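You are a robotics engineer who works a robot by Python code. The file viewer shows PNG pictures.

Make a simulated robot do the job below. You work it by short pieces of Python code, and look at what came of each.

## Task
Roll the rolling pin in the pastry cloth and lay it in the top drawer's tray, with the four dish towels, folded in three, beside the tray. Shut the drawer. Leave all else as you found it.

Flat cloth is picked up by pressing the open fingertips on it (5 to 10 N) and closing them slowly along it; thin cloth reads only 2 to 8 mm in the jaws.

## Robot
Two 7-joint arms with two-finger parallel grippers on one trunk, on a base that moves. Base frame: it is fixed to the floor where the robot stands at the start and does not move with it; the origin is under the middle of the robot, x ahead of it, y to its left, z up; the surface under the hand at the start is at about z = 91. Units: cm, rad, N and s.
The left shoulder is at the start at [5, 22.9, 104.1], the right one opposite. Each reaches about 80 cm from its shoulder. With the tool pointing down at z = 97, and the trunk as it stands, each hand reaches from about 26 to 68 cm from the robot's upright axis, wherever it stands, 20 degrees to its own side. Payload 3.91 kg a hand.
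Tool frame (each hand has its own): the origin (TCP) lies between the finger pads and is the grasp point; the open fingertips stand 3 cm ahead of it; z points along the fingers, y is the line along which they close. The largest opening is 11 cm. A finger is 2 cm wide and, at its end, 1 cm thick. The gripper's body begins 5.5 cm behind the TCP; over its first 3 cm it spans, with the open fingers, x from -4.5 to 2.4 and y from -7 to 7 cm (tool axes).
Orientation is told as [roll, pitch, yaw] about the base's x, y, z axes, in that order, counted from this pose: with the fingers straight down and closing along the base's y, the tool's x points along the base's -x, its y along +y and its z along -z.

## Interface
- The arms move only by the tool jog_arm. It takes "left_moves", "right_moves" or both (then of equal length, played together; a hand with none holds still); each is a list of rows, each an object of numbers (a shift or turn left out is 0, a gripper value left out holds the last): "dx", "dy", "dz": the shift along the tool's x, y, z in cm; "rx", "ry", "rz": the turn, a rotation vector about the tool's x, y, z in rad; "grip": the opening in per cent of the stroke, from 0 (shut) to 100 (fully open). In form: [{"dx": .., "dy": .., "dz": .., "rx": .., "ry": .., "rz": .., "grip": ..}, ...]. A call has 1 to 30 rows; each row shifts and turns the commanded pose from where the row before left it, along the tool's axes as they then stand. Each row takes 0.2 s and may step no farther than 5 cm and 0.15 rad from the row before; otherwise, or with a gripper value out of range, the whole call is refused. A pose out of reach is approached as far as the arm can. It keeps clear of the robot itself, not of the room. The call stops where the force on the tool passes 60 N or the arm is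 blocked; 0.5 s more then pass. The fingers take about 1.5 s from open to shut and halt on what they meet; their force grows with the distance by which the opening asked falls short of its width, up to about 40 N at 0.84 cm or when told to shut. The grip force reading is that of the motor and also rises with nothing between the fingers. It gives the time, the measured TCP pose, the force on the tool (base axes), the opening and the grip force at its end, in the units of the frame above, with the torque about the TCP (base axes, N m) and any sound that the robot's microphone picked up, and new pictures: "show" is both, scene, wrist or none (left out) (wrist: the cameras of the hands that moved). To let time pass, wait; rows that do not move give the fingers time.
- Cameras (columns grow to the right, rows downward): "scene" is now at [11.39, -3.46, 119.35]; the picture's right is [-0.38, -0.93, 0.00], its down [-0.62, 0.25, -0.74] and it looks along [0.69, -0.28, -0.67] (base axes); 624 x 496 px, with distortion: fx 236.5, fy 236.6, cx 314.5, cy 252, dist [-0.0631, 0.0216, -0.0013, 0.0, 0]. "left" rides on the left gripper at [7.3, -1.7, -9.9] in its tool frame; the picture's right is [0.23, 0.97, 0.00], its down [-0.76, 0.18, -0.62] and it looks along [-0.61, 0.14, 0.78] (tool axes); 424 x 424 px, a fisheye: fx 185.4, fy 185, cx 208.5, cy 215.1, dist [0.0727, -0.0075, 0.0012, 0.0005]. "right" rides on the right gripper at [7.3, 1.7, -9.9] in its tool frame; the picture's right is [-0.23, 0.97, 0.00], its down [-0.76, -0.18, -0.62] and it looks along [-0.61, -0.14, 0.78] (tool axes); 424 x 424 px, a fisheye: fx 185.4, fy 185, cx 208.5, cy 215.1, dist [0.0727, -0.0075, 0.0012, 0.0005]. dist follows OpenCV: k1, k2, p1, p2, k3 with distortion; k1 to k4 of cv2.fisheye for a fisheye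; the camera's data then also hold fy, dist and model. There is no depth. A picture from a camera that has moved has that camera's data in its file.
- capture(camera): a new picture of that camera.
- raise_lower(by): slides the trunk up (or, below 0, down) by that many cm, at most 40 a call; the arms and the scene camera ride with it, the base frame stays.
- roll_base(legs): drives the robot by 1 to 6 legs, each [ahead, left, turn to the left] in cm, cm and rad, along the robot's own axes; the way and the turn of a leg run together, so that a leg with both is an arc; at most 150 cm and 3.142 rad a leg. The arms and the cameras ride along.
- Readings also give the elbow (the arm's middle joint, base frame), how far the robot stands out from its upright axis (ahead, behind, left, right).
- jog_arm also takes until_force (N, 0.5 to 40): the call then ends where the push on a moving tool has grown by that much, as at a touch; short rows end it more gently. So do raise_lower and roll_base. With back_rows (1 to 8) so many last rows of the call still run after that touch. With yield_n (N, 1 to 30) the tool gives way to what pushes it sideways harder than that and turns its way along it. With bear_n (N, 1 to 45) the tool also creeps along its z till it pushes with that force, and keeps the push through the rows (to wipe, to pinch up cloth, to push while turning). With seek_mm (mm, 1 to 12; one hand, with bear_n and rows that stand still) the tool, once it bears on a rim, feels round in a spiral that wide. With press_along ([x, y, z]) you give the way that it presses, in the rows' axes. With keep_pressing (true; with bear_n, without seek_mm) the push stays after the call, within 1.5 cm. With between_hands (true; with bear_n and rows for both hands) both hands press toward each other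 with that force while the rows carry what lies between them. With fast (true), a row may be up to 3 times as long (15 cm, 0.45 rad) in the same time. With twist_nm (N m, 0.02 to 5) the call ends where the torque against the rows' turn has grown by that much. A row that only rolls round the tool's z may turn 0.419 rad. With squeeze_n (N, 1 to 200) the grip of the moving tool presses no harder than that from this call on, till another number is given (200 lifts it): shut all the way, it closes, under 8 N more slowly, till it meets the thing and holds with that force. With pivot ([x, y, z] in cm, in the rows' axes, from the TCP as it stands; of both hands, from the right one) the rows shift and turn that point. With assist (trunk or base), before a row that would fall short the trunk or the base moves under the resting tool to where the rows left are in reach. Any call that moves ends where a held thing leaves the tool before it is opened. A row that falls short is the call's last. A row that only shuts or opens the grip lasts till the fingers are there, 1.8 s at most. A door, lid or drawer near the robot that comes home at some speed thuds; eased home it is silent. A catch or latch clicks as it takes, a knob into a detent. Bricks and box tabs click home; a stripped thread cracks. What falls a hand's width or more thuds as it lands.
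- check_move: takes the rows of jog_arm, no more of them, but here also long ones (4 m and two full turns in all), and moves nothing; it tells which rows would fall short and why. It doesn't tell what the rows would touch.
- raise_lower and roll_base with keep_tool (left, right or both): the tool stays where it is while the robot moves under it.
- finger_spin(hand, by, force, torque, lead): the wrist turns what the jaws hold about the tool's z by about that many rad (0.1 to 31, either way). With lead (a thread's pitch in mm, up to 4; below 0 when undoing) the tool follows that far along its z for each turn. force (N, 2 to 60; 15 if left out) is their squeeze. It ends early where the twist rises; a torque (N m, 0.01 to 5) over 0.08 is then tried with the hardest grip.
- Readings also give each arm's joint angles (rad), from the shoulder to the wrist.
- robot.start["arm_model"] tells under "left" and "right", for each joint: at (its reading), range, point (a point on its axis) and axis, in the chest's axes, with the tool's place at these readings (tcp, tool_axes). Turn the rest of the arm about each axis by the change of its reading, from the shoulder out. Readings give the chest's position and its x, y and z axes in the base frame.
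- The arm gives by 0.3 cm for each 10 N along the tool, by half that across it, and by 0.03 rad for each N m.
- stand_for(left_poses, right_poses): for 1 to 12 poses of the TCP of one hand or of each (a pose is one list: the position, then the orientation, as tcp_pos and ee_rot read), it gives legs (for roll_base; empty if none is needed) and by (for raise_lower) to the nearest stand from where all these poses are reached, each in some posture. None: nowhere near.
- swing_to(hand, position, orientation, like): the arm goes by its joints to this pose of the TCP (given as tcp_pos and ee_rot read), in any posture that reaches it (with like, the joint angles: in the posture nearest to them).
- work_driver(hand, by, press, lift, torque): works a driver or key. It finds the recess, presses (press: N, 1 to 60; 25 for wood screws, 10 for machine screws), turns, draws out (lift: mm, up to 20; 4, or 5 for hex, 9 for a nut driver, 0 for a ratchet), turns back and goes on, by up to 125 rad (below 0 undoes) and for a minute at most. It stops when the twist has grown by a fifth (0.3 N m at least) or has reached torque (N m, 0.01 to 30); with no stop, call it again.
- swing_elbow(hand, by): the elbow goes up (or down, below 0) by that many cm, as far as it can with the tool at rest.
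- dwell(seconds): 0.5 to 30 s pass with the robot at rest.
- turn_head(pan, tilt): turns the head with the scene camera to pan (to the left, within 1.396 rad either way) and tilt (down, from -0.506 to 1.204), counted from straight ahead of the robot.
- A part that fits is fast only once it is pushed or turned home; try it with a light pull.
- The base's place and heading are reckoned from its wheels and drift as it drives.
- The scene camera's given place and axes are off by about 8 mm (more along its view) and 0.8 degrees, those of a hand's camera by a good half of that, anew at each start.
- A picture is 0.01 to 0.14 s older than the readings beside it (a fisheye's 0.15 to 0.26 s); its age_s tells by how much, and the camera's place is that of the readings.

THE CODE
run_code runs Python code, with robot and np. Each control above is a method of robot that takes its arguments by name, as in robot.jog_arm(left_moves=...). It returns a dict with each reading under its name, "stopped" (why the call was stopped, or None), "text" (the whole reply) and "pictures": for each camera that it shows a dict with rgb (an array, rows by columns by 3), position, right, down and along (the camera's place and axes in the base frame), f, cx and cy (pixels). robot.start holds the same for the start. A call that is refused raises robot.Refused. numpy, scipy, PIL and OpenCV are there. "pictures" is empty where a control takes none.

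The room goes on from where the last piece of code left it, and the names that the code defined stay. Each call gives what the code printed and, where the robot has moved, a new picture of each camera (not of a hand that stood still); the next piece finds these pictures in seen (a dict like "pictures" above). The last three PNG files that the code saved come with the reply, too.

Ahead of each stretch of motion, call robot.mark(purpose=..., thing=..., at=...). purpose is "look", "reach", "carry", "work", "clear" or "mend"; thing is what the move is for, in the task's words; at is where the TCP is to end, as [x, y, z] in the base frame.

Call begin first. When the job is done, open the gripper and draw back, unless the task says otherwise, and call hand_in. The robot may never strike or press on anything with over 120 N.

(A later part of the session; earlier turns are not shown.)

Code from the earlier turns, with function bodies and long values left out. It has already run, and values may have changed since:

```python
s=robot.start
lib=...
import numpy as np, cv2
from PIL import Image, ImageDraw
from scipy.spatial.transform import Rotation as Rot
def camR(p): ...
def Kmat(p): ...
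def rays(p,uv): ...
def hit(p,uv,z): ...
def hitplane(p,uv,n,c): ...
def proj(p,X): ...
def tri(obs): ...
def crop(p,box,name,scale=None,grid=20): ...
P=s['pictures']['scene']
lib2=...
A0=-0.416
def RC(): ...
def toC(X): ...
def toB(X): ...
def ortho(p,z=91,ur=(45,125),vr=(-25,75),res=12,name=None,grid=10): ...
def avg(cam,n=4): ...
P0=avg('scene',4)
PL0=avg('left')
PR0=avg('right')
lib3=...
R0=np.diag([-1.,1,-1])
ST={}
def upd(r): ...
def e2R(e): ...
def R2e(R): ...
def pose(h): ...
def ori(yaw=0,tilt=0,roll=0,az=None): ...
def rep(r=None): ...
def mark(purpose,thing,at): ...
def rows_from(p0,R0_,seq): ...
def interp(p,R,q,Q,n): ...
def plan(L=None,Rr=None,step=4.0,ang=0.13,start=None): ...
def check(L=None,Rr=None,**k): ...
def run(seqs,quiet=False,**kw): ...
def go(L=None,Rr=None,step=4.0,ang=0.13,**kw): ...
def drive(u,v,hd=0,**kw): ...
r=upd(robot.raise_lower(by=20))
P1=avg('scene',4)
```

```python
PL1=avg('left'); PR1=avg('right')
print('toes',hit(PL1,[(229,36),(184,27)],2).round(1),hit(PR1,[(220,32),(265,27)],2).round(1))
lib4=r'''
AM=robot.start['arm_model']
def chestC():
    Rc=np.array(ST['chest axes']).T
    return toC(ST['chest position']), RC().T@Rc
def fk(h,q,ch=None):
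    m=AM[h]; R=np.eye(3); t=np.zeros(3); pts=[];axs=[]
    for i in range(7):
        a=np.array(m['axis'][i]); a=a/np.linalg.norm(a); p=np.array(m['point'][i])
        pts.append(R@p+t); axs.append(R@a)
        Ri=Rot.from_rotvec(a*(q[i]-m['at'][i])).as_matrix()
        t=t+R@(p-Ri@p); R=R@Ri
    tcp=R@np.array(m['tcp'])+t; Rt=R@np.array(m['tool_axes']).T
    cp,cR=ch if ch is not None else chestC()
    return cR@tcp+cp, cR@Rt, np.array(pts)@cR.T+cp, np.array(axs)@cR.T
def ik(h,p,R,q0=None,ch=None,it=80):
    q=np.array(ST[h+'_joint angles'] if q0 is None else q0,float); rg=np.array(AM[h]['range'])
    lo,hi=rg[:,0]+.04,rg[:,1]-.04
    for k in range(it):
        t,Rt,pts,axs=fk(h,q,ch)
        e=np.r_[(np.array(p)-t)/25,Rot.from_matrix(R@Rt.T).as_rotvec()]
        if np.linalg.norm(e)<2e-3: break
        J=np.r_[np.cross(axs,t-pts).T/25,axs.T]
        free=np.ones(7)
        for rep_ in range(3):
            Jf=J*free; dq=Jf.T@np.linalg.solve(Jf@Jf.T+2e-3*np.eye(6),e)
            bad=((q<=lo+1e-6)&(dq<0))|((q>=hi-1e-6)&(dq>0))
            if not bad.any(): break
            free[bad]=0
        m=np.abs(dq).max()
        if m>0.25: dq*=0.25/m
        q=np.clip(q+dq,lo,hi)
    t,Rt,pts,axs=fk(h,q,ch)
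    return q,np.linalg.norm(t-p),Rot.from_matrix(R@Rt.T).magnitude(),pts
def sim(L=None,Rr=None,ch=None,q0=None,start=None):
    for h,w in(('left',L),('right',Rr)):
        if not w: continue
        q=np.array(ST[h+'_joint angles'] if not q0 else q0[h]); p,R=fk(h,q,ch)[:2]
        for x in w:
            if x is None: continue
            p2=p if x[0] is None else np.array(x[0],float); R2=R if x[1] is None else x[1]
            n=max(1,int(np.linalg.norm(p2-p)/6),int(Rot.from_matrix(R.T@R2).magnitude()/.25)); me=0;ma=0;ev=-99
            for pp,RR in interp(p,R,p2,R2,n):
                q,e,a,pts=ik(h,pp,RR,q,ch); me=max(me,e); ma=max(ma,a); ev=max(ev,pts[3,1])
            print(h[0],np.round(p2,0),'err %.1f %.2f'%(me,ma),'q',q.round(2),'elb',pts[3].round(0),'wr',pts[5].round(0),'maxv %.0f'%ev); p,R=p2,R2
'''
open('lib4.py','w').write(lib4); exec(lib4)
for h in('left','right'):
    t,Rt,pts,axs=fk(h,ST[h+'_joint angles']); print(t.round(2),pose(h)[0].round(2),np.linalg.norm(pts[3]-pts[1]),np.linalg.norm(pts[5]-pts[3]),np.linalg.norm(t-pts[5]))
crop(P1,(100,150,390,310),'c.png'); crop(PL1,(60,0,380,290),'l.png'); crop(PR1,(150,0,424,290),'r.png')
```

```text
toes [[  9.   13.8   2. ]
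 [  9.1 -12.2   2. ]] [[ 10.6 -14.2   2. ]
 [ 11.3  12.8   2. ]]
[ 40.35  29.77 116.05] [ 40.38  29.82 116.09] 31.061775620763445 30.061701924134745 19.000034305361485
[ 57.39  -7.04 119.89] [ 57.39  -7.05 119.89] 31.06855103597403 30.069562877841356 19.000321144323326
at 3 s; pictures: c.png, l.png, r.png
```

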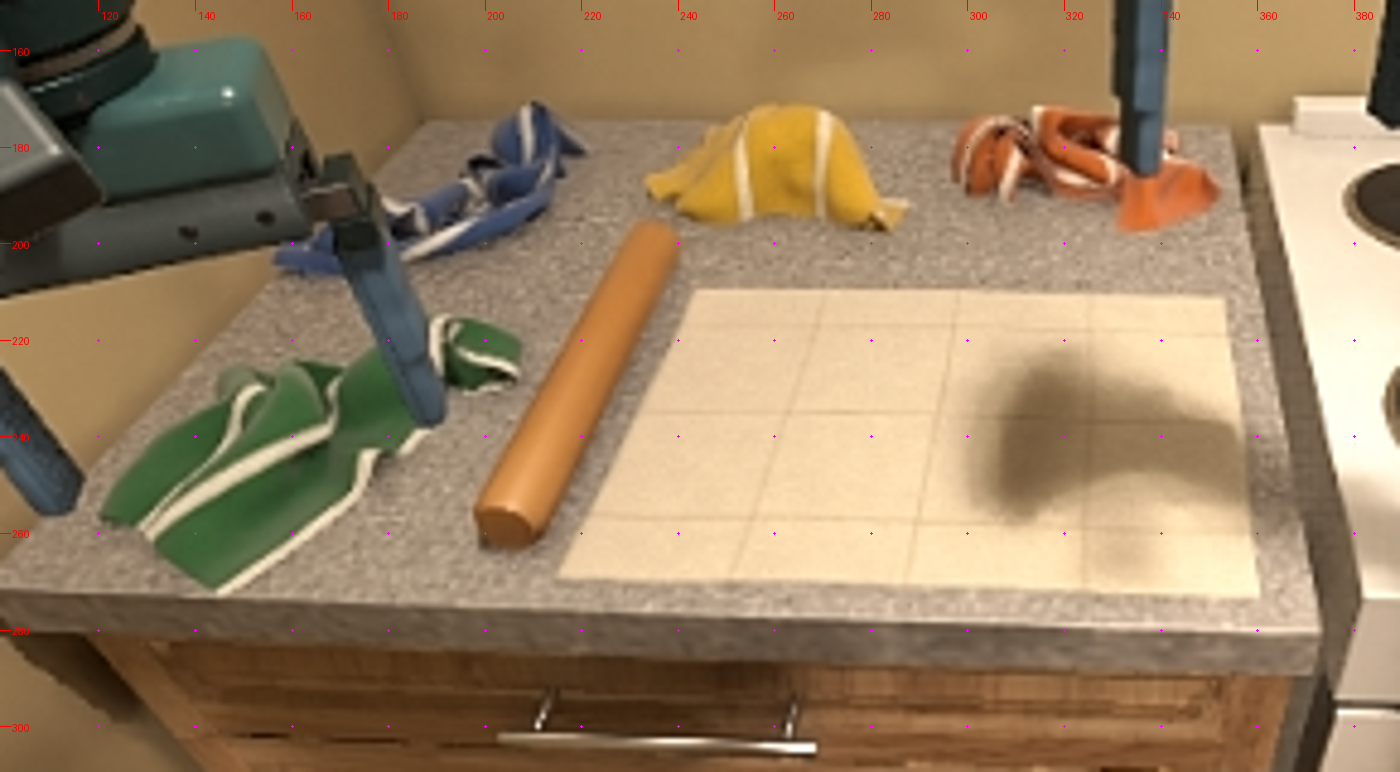

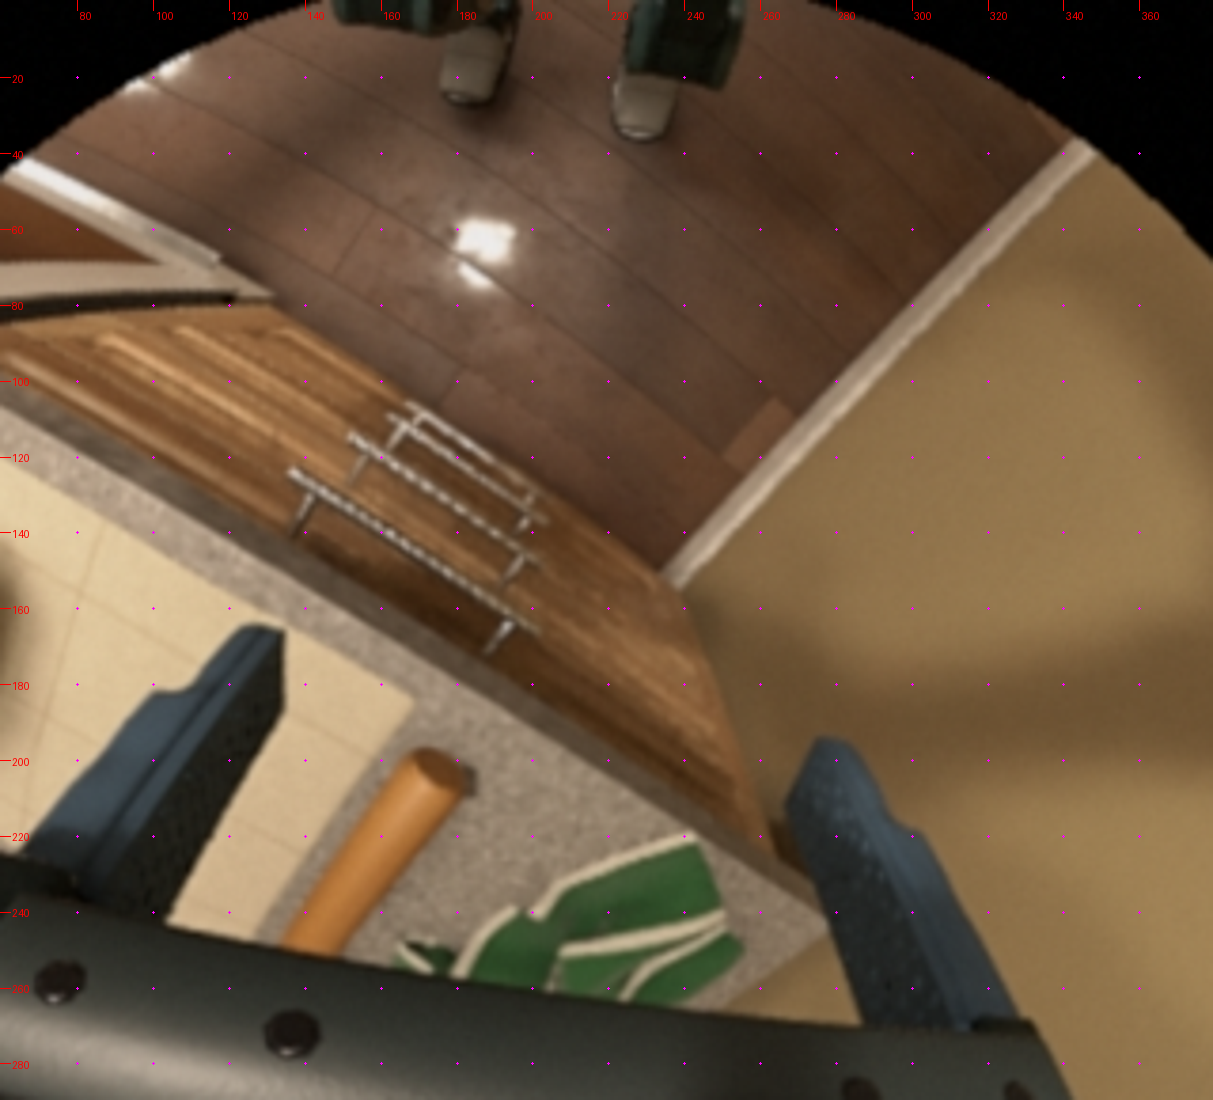

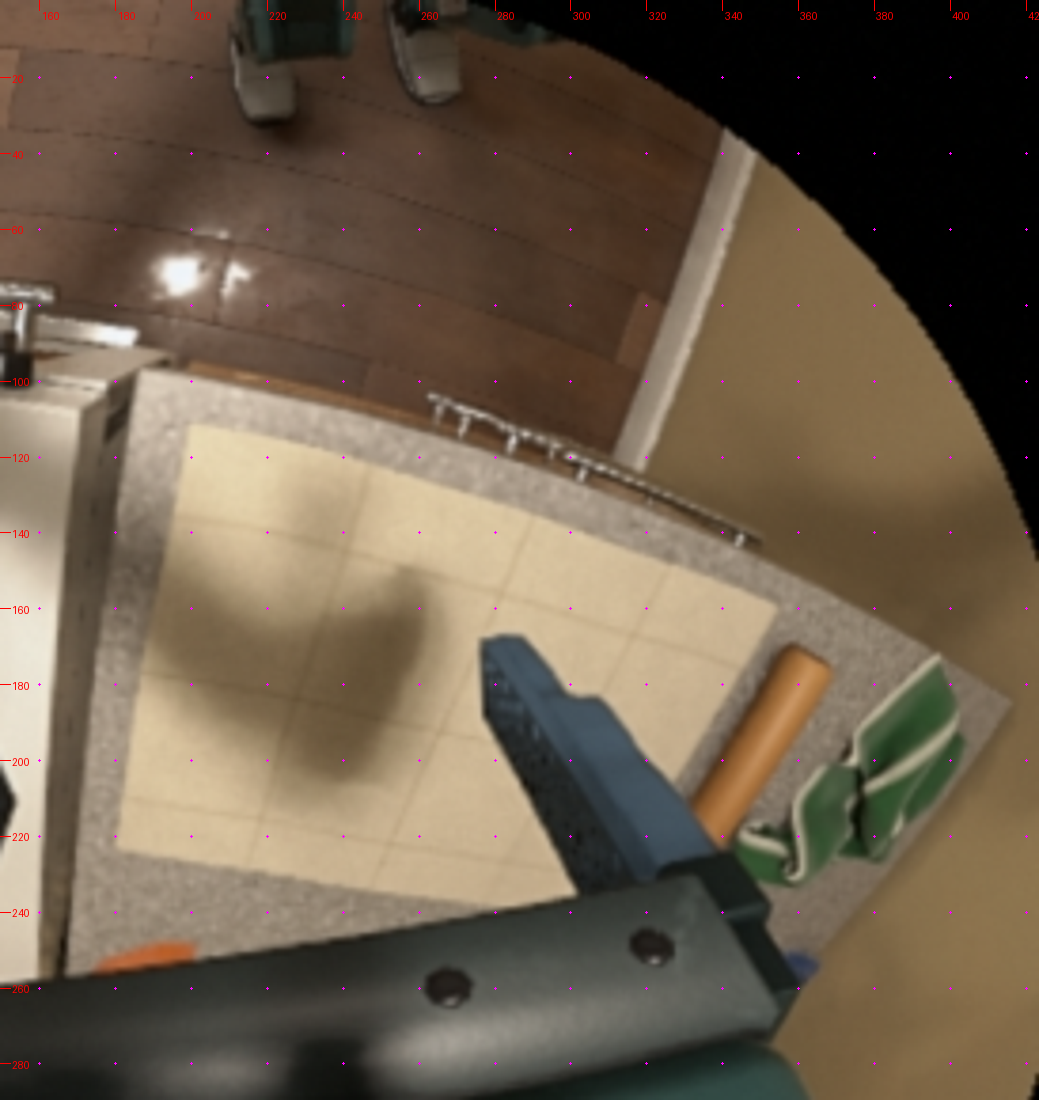

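```python
def T(nm,*o):
    X,e=tri(o); print(nm,toC(X).round(1),'B',X.round(1),np.round(e,2))
T('rknee',(PL1,(160,8)),(PR1,(229,15)))
T('lknee',(PL1,(238,21)),(PR1,(283,10)))
T('pin near end',(PL1,(175,203)),(PR1,(362,174)),(P1,(204.3,258.7)))
T('cloth FL',(PL1,(169,185)),(PR1,(354.5,159)),(P1,(215,269)))
T('cloth FR',(PR1,(199,111)),(P1,(360.3,273)),(P0,(372.5,209.5)))
T('cloth BR',(PR1,(180,223)),(P1,(353,211.5)),(P0,(360,156)))
T('hR',(PL1,(136,124)),(P1,(268.5,304.5)),(P0,(257,255.5)))
T('hL',(PL1,(202,166)),(P1,(203,302)),(P0,(176.5,254.5)))
T('green corner',(PL1,(242,219)),(PR1,(397,172)),(P1,(144,272)))
ch=(np.array([28,10,124.]),np.eye(3))
sim(L=[([75,36,105],ori(),0),([75,36,95],ori(),0),([73,18,95],ori(),0),([82,29,94],ori(),0),([82,12,95],ori(),0),([73,17,96],ori(roll=.5),0),([73,14,96],ori(roll=-.8),0),([73,-8,96],ori(roll=-.8),0)],
    Rr=[([64,29,94],ori(),0),([64,12,95],ori(),0),([73,17,96],ori(roll=.5),0),([73,14,96],ori(roll=-.8),0),([73,-8,96],ori(roll=-.8),0)],ch=ch)
print(ori(roll=.5)[:,2])
```

```text
rknee [19.8 -6.8 48.1] B [ 15.4 -14.2  48.1] [0.45 0.45]
lknee [ 2.1 17.2 29.3] B [ 8.9 14.8 29.3] [0.82 0.82]
pin near end [57.8 33.3 93.4] B [66.3  7.1 93.4] [0.79 0.42 0.94]
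cloth FL [55.4 30.  91.9] B [62.8  5.  91.9] [0.66 0.51 0.91]
cloth FR [54.7 -9.5 93.2] B [ 46.2 -30.8  93.2] [0.09 0.23 0.18]
cloth BR [81.5 -9.9 94.8] B [ 70.6 -42.   94.8] [0.3  0.59 0.32]
hR [51.  15.9 82.6] B [53.1 -6.  82.6] [0.69 0.6  0.2 ]
hL [50.9 35.1 82.8] B [60.7 11.5 82.8] [0.57 0.68 0.32]
green corner [53.3 49.2 91.9] B [68.6 23.5 91.9] [0.85 0.63 1.16]
l [ 75.  36. 105.] err 0.0 0.00 q [ 1.65  0.93 -1.67  1.75 -1.53  1.52 -2.32] elb [ 53.  57. 125.] wr [ 75.  36. 124.] maxv 57
l [75. 36. 95.] err 0.0 0.00 q [ 1.47  0.9  -1.75  1.7  -1.67  1.32 -2.32] elb [ 54.  56. 122.] wr [ 75.  36. 114.] maxv 56
l [73. 18. 95.] err 0.0 0.00 q [ 1.45  0.46 -1.74  1.67 -1.7   1.37 -1.91] elb [ 61.  45. 120.] wr [ 73.  18. 114.] maxv 53
l [82. 29. 94.] err 0.0 0.00 q [ 1.44  0.57 -1.72  1.34 -1.63  1.33 -2.36] elb [ 60.  48. 120.] wr [ 82.  29. 113.] maxv 48
l [82. 12. 95.] err 0.0 0.00 q [ 1.44  0.14 -1.7   1.09 -1.62  1.38 -2.17] elb [ 64.  35. 120.] wr [ 82.  12. 114.] maxv 42
l [73. 17. 96.] err 0.0 0.00 q [ 1.29  0.7  -1.56  1.75 -1.54  1.01 -2.17] elb [ 57.  51. 117.] wr [ 73.  26. 113.] maxv 51
l [73. 14. 96.] err 0.0 0.00 q [ 1.5  -0.16 -2.    1.13 -1.67  1.93 -1.85] elb [ 63.  26. 121.] wr [ 73.   0. 109.] maxv 48
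l [73. -8. 96.] err 9.4 0.28 q [ 1.3  -0.36 -1.62  0.97 -2.03  1.97 -1.86] elb [ 60.  20. 116.] wr [ 69.  -9. 113.] maxv 20
r [64. 29. 94.] err 0.0 0.00 q [ 1.45 -0.36 -1.82  1.16 -1.59  1.33 -1.6 ] elb [ 61.  -0. 120.] wr [ 64.  29. 113.] maxv -0
r [64. 12. 95.] err 0.0 0.00 q [ 1.55  0.19 -1.87  1.8  -1.66  1.28 -1.51] elb [ 64. -17. 123.] wr [ 64.  12. 114.] maxv -8
r [73. 17. 96.] err 0.0 0.00 q [ 1.5  -0.36 -1.94  0.87 -1.57  1.74 -1.91] elb [ 61.  -0. 121.] wr [ 73.  26. 113.] maxv -0
r [73. 14. 96.] err 0.0 0.00 q [ 1.19  0.5  -1.54  1.63 -1.46  0.74 -2.21] elb [ 59. -26. 114.] wr [ 73.   0. 109.] maxv -7
r [73. -8. 96.] err 0.0 0.00 q [ 1.08  1.02 -1.39  1.69 -1.09  0.95 -2.79] elb [ 49. -38. 116.] wr [ 73. -22. 109.] maxv -31
[ 0.         -0.47942554 -0.87758256]
at 3 s; pictures: none, as the robot has not moved
```

```python
mark('reach','rolling pin',[78,21,116])
r=drive(29,10)
r=upd(robot.turn_head(pan=0.15,tilt=0.85))
P2=avg('scene',4); PL2=avg('left'); PR2=avg('right')
ortho(P2,name='o.png'); ortho(PL2,name='ol.png',res=9); ortho(PR2,name='or.png',res=9)
```

```text
STOPPED: stopped in leg 1: the robot was blocked (base on something outside, ahead, 0.41 m up); the commanded pose is now the measured one
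left C [ 68.78  24.23 116.15] z [-0.  0. -1.] y [-0.1  1.   0. ] w 10.98 gf 0.2 F [-0.1 -0.2  0.2] elb [ 50.  47. 131.] q [ 1.82  0.49 -1.57  1.52 -1.36  1.7  -2.1 ]
right C [ 73.68 -16.04 119.97] z [ 0. -0. -1.] y [-0.1   0.99 -0.  ] w 10.98 gf 0.0 F [ 0.4 -0.1 -0.1] elb [ 50. -34. 134.] q [ 2.07  0.86 -1.83  1.49 -1.26  1.72 -2.52]
base [21.4  8.7] 0.104 chest 124.09 t 11.2 out [54.0, 30.0, 42.0, 52.0]
  | stops so far: 1
  | stopped in leg 1: the robot was blocked (base on something outside, ahead, 0.41 m up); the commanded pose is now the measured one
at 13 s; pictures: scene, right, left, o.png, ol.png, or.png
```

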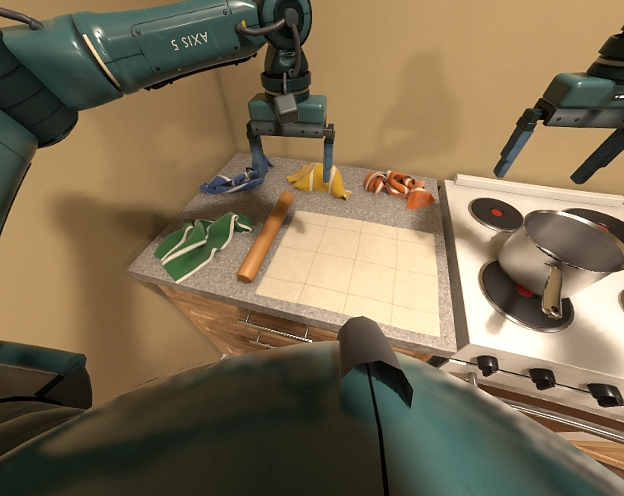

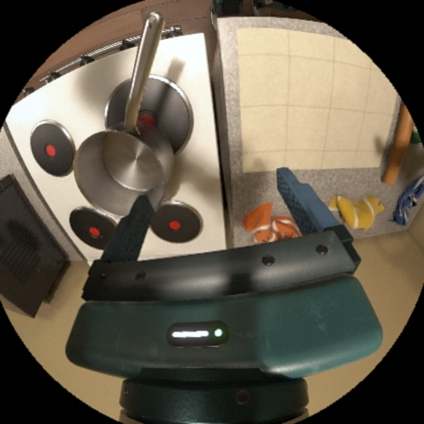

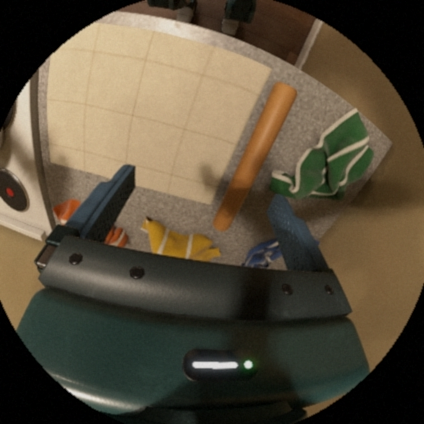

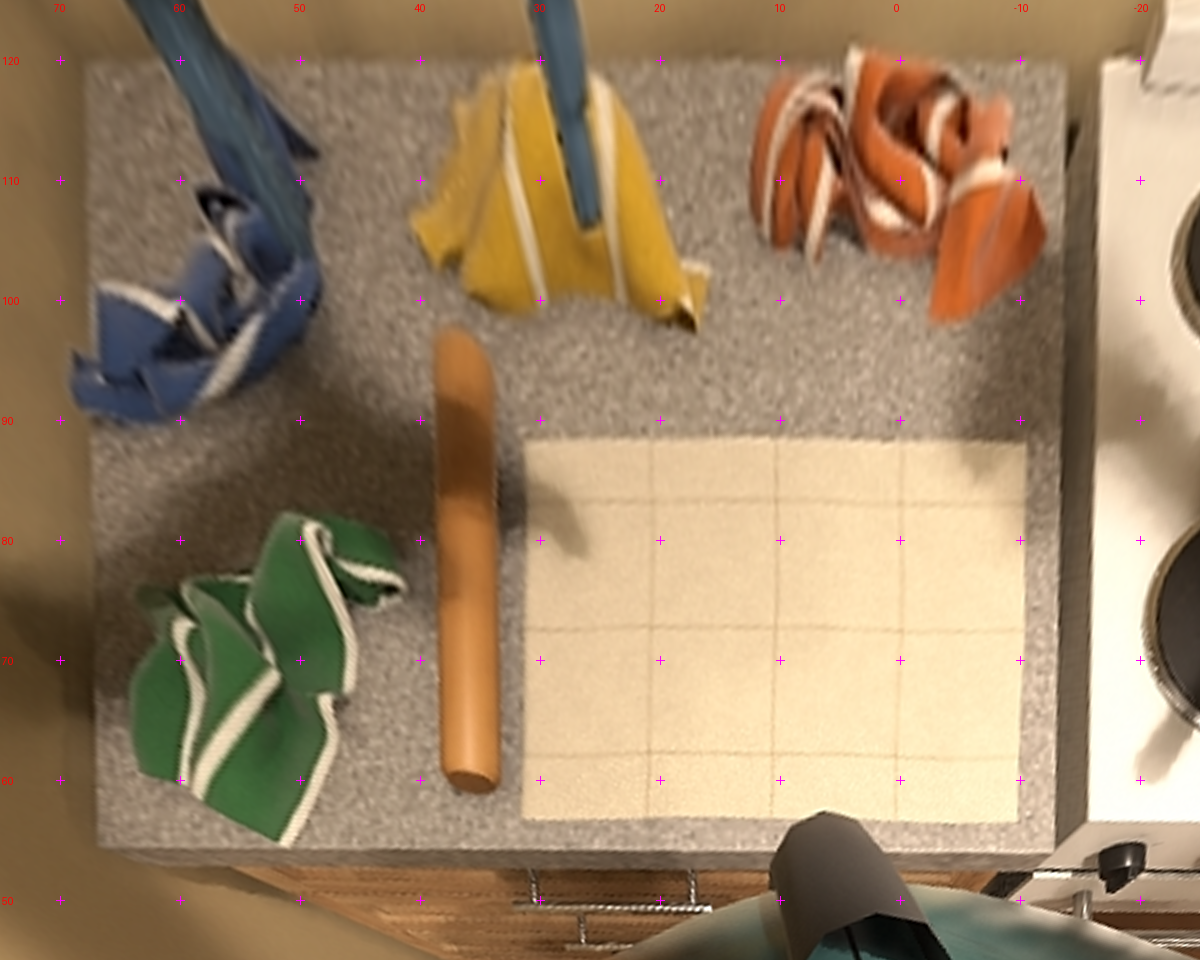

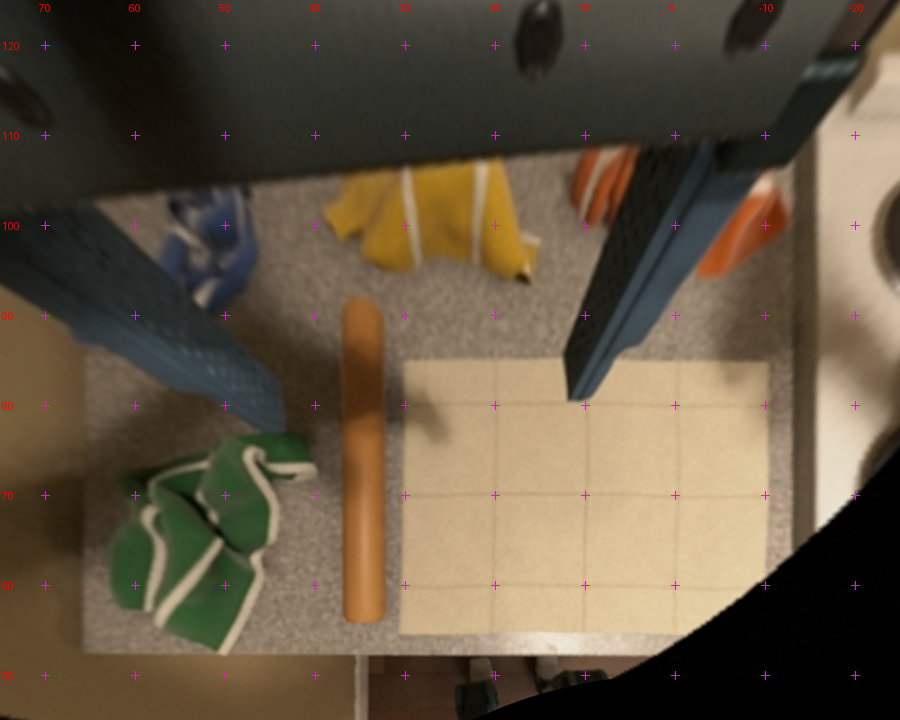

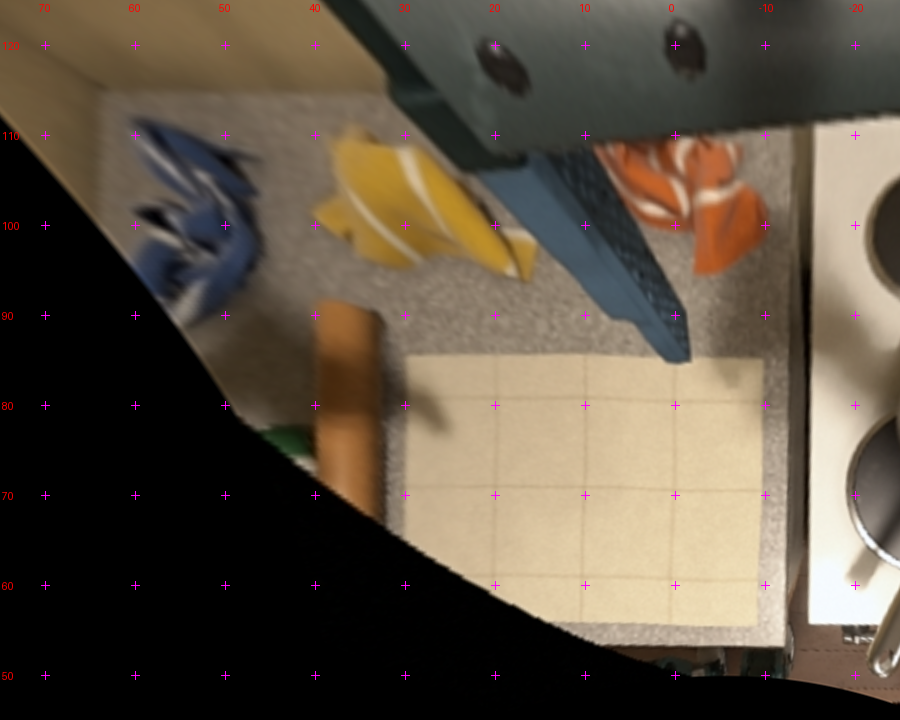

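```python
from scipy.optimize import least_squares
def og(p,ur,vr,res=8,z=91):
    I=np.array(ortho(p,z=z,ur=ur,vr=vr,res=res,grid=0)).astype(np.float32).mean(2)
    return np.log(cv2.GaussianBlur(I,(0,0),1.5)+5)-np.log(cv2.GaussianBlur(I,(0,0),12)+5)
ur,vr=(45,125),(-25,75);res=8
ref=og(P2,ur,vr)
px=[(525,439),(1026,443),(1017,822),(522,818),(97,847),(1056,851),(651,499),(777,499),(903,501),(650,627),(775,628),(901,630),(649,751),(773,753),(898,756),(87,62),(1066,63)]
pts0=np.array([[125-y/12,75-x/12] for x,y in px])
views=dict(P0=(P0,0,0),P1=(P1,0,0),P2=(P2,0,1),PL1=(PL1,1,0),PL2=(PL2,1,1),PR0=(PR0,2,0),PR1=(PR1,2,0),PR2=(PR2,2,1))
obs=[]
for nm,(p,ci,st) in views.items():
    I=og(p,ur,vr); out=[]
    for j,(u,v) in enumerate(pts0):
        x,y=int(round((75-v)*res)),int(round((125-u)*res)); h=18;S=34
        if y-h-S<0: continue
        Tm=ref[y-h:y+h+1,x-h:x+h+1]; W=I[y-h-S:y+h+S+1,x-h-S:x+h+S+1]
        M=cv2.matchTemplate(W,Tm,cv2.TM_CCOEFF_NORMED); _,mx,_,(a,b)=cv2.minMaxLoc(M)
        if mx>0.72:
            uu,vv=125-(y+b-S)/res,75-(x+a-S)/res
            obs.append((nm,j,proj(p,toB([uu,vv,91]))[0])); out.append((j,round(uu-u,1),round(vv-v,1)))
    print(nm,[(j,float(a),float(b)) for j,a,b in out])
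def corr(p,e):
    q=dict(p); R=camR(p); R2=R@Rot.from_rotvec(e[3:]).as_matrix()
    q['position']=p['position']+R@e[:3]; q['right'],q['down'],q['along']=R2.T; return q
def resid(x,show=False):
    E=x[:18].reshape(3,6); dr=x[18:21]; z=x[21]; Pn=x[22:].reshape(-1,2); r=[]
    for nm,j,uv in obs:
        p,ci,st=views[nm]; X=np.r_[Pn[j],z]
        if st==0: X=Rot.from_euler('z',dr[2]).apply(X-[20,10,0])+[20+dr[0],10+dr[1],0]
        r+=list((proj(corr(p,E[ci]),toB(X))[0]-uv)/0.7)
    if show: print(np.std(r))
    sg=np.array([[.5,.5,.9,.01,.01,.01],[.35,.35,.4,.008,.008,.008],[.35,.35,.4,.008,.008,.008]])
    return np.r_[r,(E/sg).ravel(),dr/[.5,.5,.01],(z-91)/.5,((Pn-pts0)/20).ravel()]
x0=np.r_[np.zeros(21),91,pts0.ravel()]
so=least_squares(resid,x0,loss='soft_l1'); resid(so.x,True)
print(so.x[:18].reshape(3,6).round(3),so.x[18:22].round(3)); print(so.x[22:].reshape(-1,2).round(1))
```

```text
P0 [(1, 3.5, -0.8), (4, 1.0, 0.8), (6, 2.7, 0.2), (7, 2.8, -0.1), (9, 2.1, 0.4), (10, 2.1, -0.0), (12, 1.5, 0.2), (13, 1.6, 0.0)]
P1 [(0, 0.8, -0.4), (1, 0.9, -0.5), (2, 0.4, -0.4), (3, 0.5, -0.2), (4, 0.7, -0.4), (6, 0.7, -0.4), (7, 0.8, -0.5), (8, 1.0, -0.4), (9, 0.6, -0.3), (10, 0.7, -0.4), (11, 0.5, -0.4), (12, 0.5, -0.3), (13, 0.5, -0.2)]
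P2 [(0, -0.0, 0.0), (1, 0.0, 0.0), (2, 0.0, 0.0), (3, 0.0, 0.0), (4, -0.0, -0.0), (5, 0.0, 0.0), (6, -0.0, 0.0), (7, -0.0, 0.0), (8, 0.0, 0.0), (9, 0.0, 0.0), (10, -0.0, -0.0), (11, 0.0, -0.0), (12, -0.0, -0.0), (13, 0.0, 0.0), (14, 0.0, -0.0)]
PL1 [(1, -3.3, -0.2), (3, -1.7, -1.4), (8, -3.0, -0.6), (13, -2.1, -1.0)]
PL2 [(0, -3.4, -1.1), (1, -3.2, 0.2), (3, -2.0, -0.9), (4, -2.0, -1.2), (6, -3.0, -0.8), (8, -3.1, -0.1), (9, -2.6, -0.7), (10, -2.7, -0.5), (11, -2.6, -0.3), (12, -2.3, -0.8), (13, -2.2, -0.5), (14, -2.1, -0.3)]
PR0 [(3, -1.3, -1.6), (5, -1.2, 0.6)]
PR1 [(0, -4.3, -4.1), (1, -3.3, 0.5), (2, -1.4, 0.5), (3, -1.2, -1.1), (7, -2.9, -0.6), (8, -3.0, -0.1), (11, -2.4, -0.2), (12, -1.7, -0.9)]
PR2 [(0, -2.8, -1.5), (1, -2.8, 0.8), (2, -0.6, 0.8), (6, -2.4, -0.9), (7, -2.5, -0.4), (8, -2.6, 0.2), (9, -1.8, -0.7), (10, -1.9, -0.3), (11, -1.9, 0.2), (13, -1.1, -0.2), (14, -1.2, 0.2)]
0.670749864877768
[[ 0.169  0.523  0.64  -0.017 -0.006  0.004]
 [ 0.246  0.152  0.463 -0.004 -0.003 -0.   ]
 [-0.214 -0.021 -0.752 -0.002  0.003 -0.001]] [-2.0400e-01 -2.3300e-01 -5.0000e-03  9.1127e+01]
[[ 8.530e+01  3.030e+01]
 [ 8.510e+01 -9.700e+00]
 [ 5.510e+01 -9.100e+00]
 [ 5.540e+01  3.090e+01]
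 [ 5.310e+01  6.540e+01]
 [ 5.280e+01 -1.240e+01]
 [ 8.070e+01  2.030e+01]
 [ 8.060e+01  1.020e+01]
 [ 8.040e+01  1.000e-01]
 [ 7.050e+01  2.050e+01]
 [ 7.040e+01  1.030e+01]
 [ 7.020e+01  2.000e-01]
 [ 6.060e+01  2.050e+01]
 [ 6.050e+01  1.060e+01]
 [ 6.030e+01  4.000e-01]
 [ 1.198e+02  6.780e+01]
 [ 1.198e+02 -1.380e+01]]
at 13 s; pictures: none, as the robot has not moved
```

```python
CE=dict(zip(('scene','left','right'),so.x[:18].reshape(3,6)))
def cap(cam,n=3): return corr(avg(cam,n),CE[cam])
S=corr(P2,CE['scene']); Lc=corr(PL2,CE['left']); Rc=corr(PR2,CE['right'])
a=ortho(S,z=93.4,ur=(50,95),vr=(25,45),res=20,grid=5); b=ortho(Lc,z=93.4,ur=(50,95),vr=(25,45),res=20,grid=5); c=ortho(Rc,z=93.4,ur=(50,95),vr=(25,45),res=20,grid=5)
def hcat(ims,name):
    W=sum(i.width for i in ims); H=max(i.height for i in ims); I=Image.new('RGB',(W,H)); x=0
    for i in ims: I.paste(i,(x,0)); x+=i.width
    I.save(name)
hcat([a,b,c],'o.png')
T('pot handle end',(S,(555,313)),(Rc,(155,15)))
T('pot rim left',(S,(525,217)),(Rc,(166,160)))
crop(S,(140,140,460,360),'c.png')
```

```text
pot handle end [ 55.7 -20.1 105.7] B [ 42.8 -40.9 105.7] [0.08 0.08]
pot rim left [ 74.  -20.7 108.4] B [ 59.3 -48.9 108.4] [1.07 1.07]
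at 13 s; pictures: o.png, c.png
```

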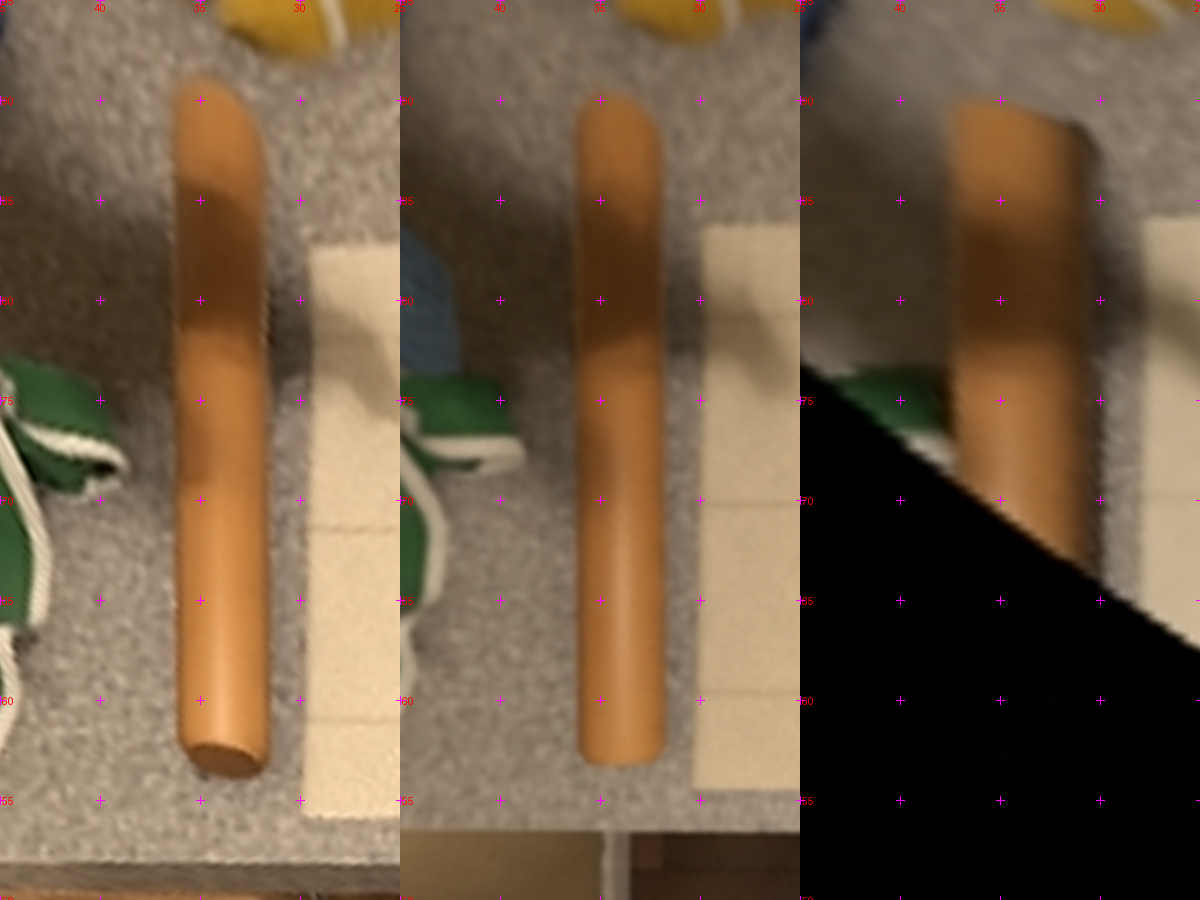

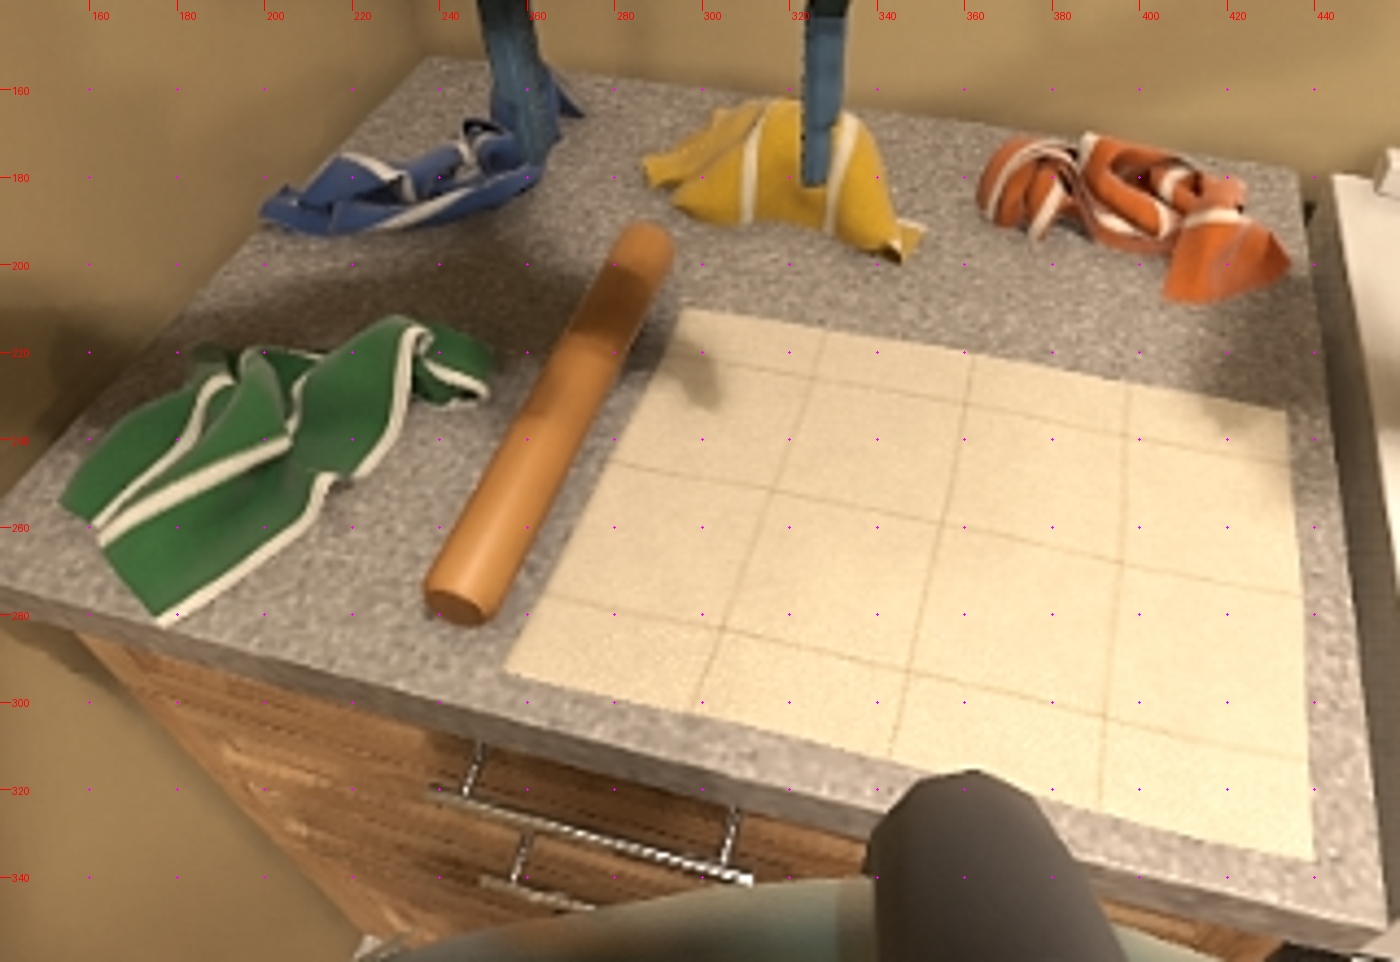

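```python
check(L=[([72.9,34,94.8],ori(),None),([70.3,18,95],ori(-.027),None),([79,28.5,94],ori(tilt=.15),None),([79,13,95],ori(tilt=.15),None)])
check(Rr=[([62,10,105],ori(),None),([62,28.5,94],ori(),None),([62,13,95],ori(),None),([70.3,18,96],ori(roll=.5),None),([70.3,14,96],ori(roll=-.8),None)])
sim(L=[([72.9,34,94.8],ori(),None),([70.3,18,95],ori(-.027),None),([79,28.5,94],ori(tilt=.15),None),([79,13,95],ori(tilt=.15),None),([70.3,18,96],ori(roll=.5),None),([70.3,14,96],ori(roll=-.8),None),([70.3,4,96],ori(roll=-.8),None)],Rr=[([62,10,105],ori(),None),([62,28.5,94],ori(),None),([62,13,95],ori(),None),([70.3,18,96],ori(roll=.5),None),([70.3,14,96],ori(roll=-.8),None)])
```

```text
every row is in reach
right hand would fall short: row 4, 5 (row 4: the arm would meet the other arm; short by 6.4 cm and 0.314 rad; another posture of the arm reaches the last pose; with assist the robot looks for a place from which the rows are in reach)
l [73. 34. 95.] err 0.0 0.00 q [ 1.46  0.6  -1.73  1.34 -1.61  1.34 -2.49] elb [ 48.  50. 121.] wr [ 73.  34. 114.] maxv 50
l [70. 18. 95.] err 0.0 0.00 q [ 1.46  0.29 -1.73  1.39 -1.65  1.36 -2.16] elb [ 53.  42. 120.] wr [ 70.  18. 114.] maxv 47
l [79. 28. 94.] err 0.0 0.00 q [ 1.43  0.39 -1.72  1.13 -1.7   1.22 -2.47] elb [ 52.  45. 120.] wr [ 76.  29. 113.] maxv 45
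l [79. 13. 95.] err 0.0 0.00 q [ 1.44  0.01 -1.71  0.92 -1.71  1.27 -2.3 ] elb [ 54.  33. 120.] wr [ 76.  13. 114.] maxv 39
l [70. 18. 96.] err 0.0 0.00 q [ 1.28  0.52 -1.51  1.46 -1.44  1.1  -2.41] elb [ 49.  48. 116.] wr [ 70.  27. 113.] maxv 48
l [70. 14. 96.] err 0.0 0.00 q [ 1.46 -0.33 -2.05  0.78 -1.75  1.87 -2.13] elb [ 53.  23. 120.] wr [ 70.   0. 109.] maxv 45
l [70.  4. 96.] err 4.4 0.14 q [ 1.32 -0.36 -1.69  0.84 -2.1   1.97 -2.09] elb [ 52.  22. 117.] wr [ 67.  -4. 111.] maxv 22
r [ 62.  10. 105.] err 0.0 0.00 q [ 1.84  0.32 -1.88  1.79 -1.36  1.3  -1.63] elb [ 58. -19. 132.] wr [ 62.  10. 124.] maxv -19
r [62. 28. 94.] err 0.0 0.00 q [ 1.53 -0.32 -1.94  1.02 -1.41  1.25 -1.72] elb [ 56.   1. 122.] wr [ 62.  29. 113.] maxv 1
r [62. 13. 95.] err 0.0 0.00 q [ 1.67  0.17 -2.01  1.66 -1.5   1.14 -1.59] elb [ 60. -14. 126.] wr [ 62.  13. 114.] maxv -7
r [70. 18. 96.] err 0.2 0.01 q [ 1.33 -0.36 -1.57  0.6  -2.01  1.87 -2.08] elb [ 55.   2. 117.] wr [ 70.  27. 113.] maxv 2
r [70. 14. 96.] err 0.0 0.00 q [ 0.89  0.46 -1.06  1.54 -1.71  1.03 -2.26] elb [ 52. -24. 107.] wr [ 70.   0. 109.] maxv -5
at 13 s; pictures: scene
```

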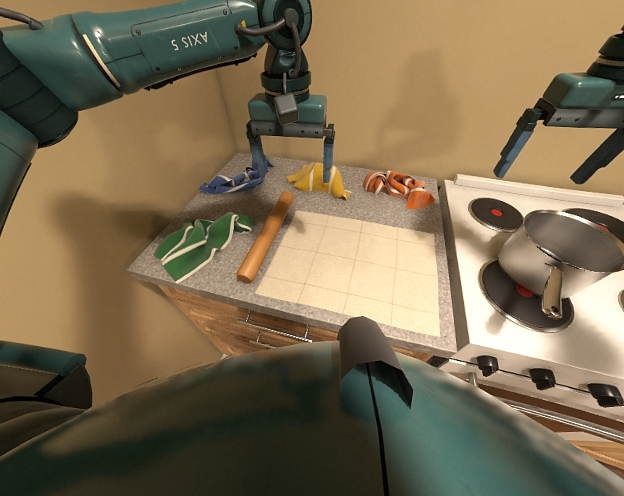

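```python
mark('reach','rolling pin',[72.9,34,95])
r=go(L=[([72.9,34,102],ori(.007),62),([72.9,34,95.0],None,None,2.5)])
r=go(L=[(None,None,0)],squeeze_n=30)
```

```text
left C [72.88 33.98 95.04] z [ 0.  0. -1.] y [-0.01  1.   -0.  ] w 6.84 gf 0.1 F [-0.1  0.2  0.5] elb [ 48.  50. 121.] q [ 1.45  0.6  -1.7   1.35 -1.63  1.35 -2.48]
right C [ 73.62 -16.05 119.99] z [ 0. -0. -1.] y [-0.1   0.99 -0.  ] w 10.98 gf 0.0 F [ 0.  -0.1  0. ] elb [ 50. -34. 134.] q [ 2.07  0.86 -1.83  1.49 -1.26  1.72 -2.52]
base [21.3  8.7] 0.104 chest 124.1 t 15.0 out [59.0, 30.0, 46.0, 52.0]
  | left joints allow a turn about the tool's z of: [0.524, -5.411]
  | stops so far: 1
left C [72.91 33.99 95.08] z [ 0. -0. -1.] y [-0.01  1.   -0.  ] w 4.1 gf 27.1 F [-0.2  0.4  0. ] elb [ 48.  50. 121.] q [ 1.45  0.6  -1.7   1.35 -1.63  1.35 -2.48]
right C [ 73.62 -16.05 119.99] z [ 0. -0. -1.] y [-0.1   0.99 -0.  ] w 10.98 gf 0.0 F [ 0.   0.  -0.1] elb [ 50. -34. 134.] q [ 2.07  0.86 -1.83  1.49 -1.26  1.72 -2.52]
base [21.3  8.7] 0.104 chest 124.1 t 16.4 out [59.0, 30.0, 46.0, 52.0]
  | left joints allow a turn about the tool's z of: [0.524, -5.411]
  | stops so far: 1
at 16 s; pictures: scene, left
```

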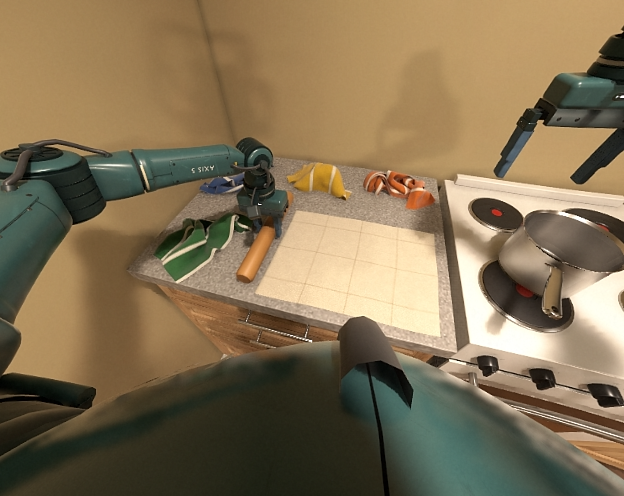

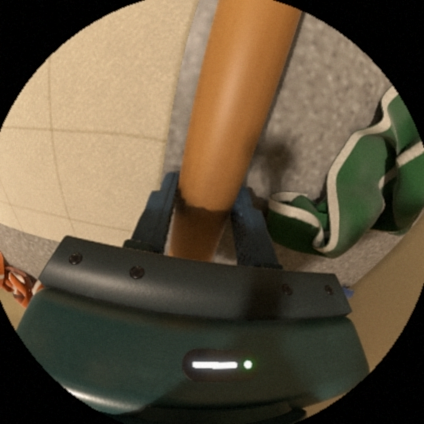

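```python
mark('carry','rolling pin',[70.3,17.8,95.2])
r=go(L=[([72.7,33,97.5],None,None,2.5),([70.3,18.8,97.5],ori(-.02),None),([70.3,17.8,96.2],None,None,1.5)])
Lc=cap('left'); ortho(Lc,z=91.2,ur=(50,90),vr=(-5,40),res=20,grid=5,name='o.png')
r=go(L=[([70.3,17.8,94.7],None,None,0.3)],until_force=3)
```

```text
left C [70.28 17.83 96.17] z [-0.01  0.   -1.  ] y [0.02 1.   0.  ] w 4.1 gf 25.8 F [ 0.   0.  -2.9] elb [ 53.  42. 121.] q [ 1.47  0.29 -1.71  1.39 -1.63  1.4  -2.16]
right C [ 73.65 -16.06 119.98] z [ 0. -0. -1.] y [-0.1   0.99 -0.  ] w 10.98 gf 0.1 F [-0.  -0.2 -0.1] elb [ 50. -34. 134.] q [ 2.07  0.86 -1.83  1.49 -1.26  1.72 -2.52]
base [21.3  8.7] 0.104 chest 124.16 t 18.4 out [55.0, 30.0, 36.0, 52.0]
  | left joints allow a turn about the tool's z of: [0.698, -5.236]
  | stops so far: 1
STOPPED: stopped in row 5 (left hand): the force on the tool changed by as much as was asked; the commanded pose now lies on the row's line, as far along as the tool got
left C [70.39 17.86 95.16] z [-0.  0. -1.] y [0.02 1.   0.  ] w 4.1 gf 27.0 F [-0.  -0.2 -2.2] elb [ 53.  41. 120.] q [ 1.45  0.28 -1.72  1.37 -1.65  1.38 -2.16]
right C [ 73.63 -16.04 119.98] z [ 0. -0. -1.] y [-0.1   0.99 -0.  ] w 10.98 gf 0.1 F [ 0.1 -0.2  0.1] elb [ 50. -34. 134.] q [ 2.07  0.86 -1.83  1.49 -1.26  1.72 -2.52]
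base [21.3  8.7] 0.104 chest 124.15 t 20.1 out [55.0, 30.0, 36.0, 52.0]
  | left joints allow a turn about the tool's z of: [0.698, -5.236]
  | stops so far: 1
  | stopped in row 5 (left hand): the force on the tool changed by as much as was asked; the commanded pose now lies on the row's line, as far along as the tool got
at 20 s; pictures: scene, left, o.png
```

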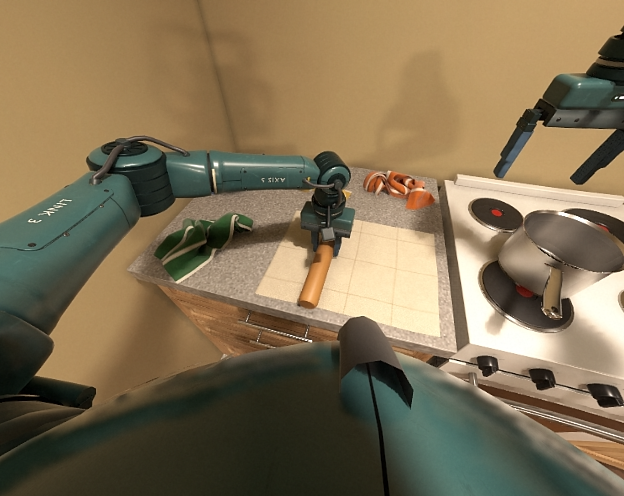

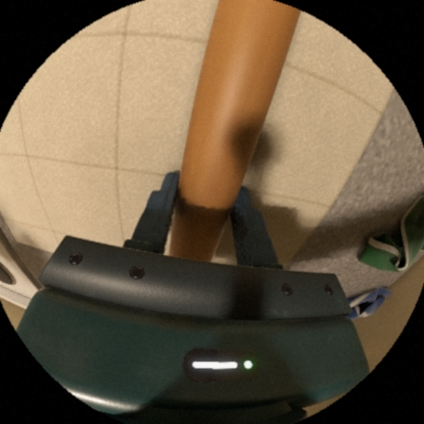

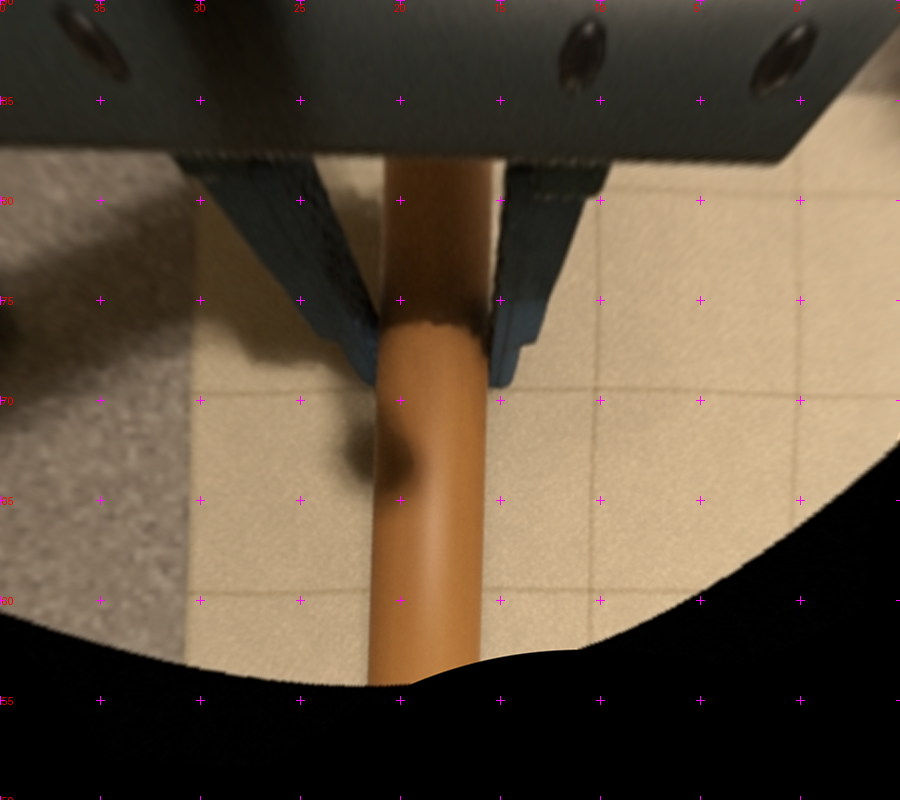

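```python
mark('clear','rolling pin',[70.3,17.8,101])
r=go(L=[(None,None,56)],quiet=True)
mark('reach','pastry cloth',[78.7,27,95])
r=go(L=[([70.5,18,100.5],None,None,3),([78.7,26.5,99.5],ori(-.02,tilt=.1),38),([78.7,27.0,96],None,None),([78.7,27.0,94.9],None,None,1.5)],
     Rr=[([68,-8,119],None,38),([62,6,110],ori(-.02),None),([61.5,24,101.5],None,None),([61.5,27.3,98],None,None),([61.5,27.3,94.9],None,None,1.5)])
Lc=cap('left');Rc=cap('right')
hcat([ortho(Lc,z=91.2,ur=(50,90),vr=(10,40),res=20,grid=5),ortho(Rc,z=91.2,ur=(50,90),vr=(10,40),res=20,grid=5)],'o.png')
```

```text
left C [78.72 27.   94.9 ] z [ 0.1 -0.  -1. ] y [0.02 1.   0.  ] w 4.22 gf 0.0 F [-0.1  0.3  0.1] elb [ 52.  43. 120.] q [ 1.44  0.35 -1.69  1.09 -1.67  1.29 -2.5 ]
right C [61.58 27.33 94.86] z [ 0.  0. -1.] y [0.02 1.   0.  ] w 4.14 gf 0.0 F [ 0.1  0.  -0.1] elb [ 57.  -1. 123.] q [ 1.57 -0.28 -1.95  1.12 -1.4   1.23 -1.66]
base [21.3  8.7] 0.104 chest 124.09 t 25.3 out [63.0, 30.0, 38.0, 30.0]
  | left joints allow a turn about the tool's z of: [0.349, -5.585]
  | right joints allow a turn about the tool's z of: [4.712, -1.222]
  | stops so far: 1
at 25 s; pictures: scene, right, left, o.png
```

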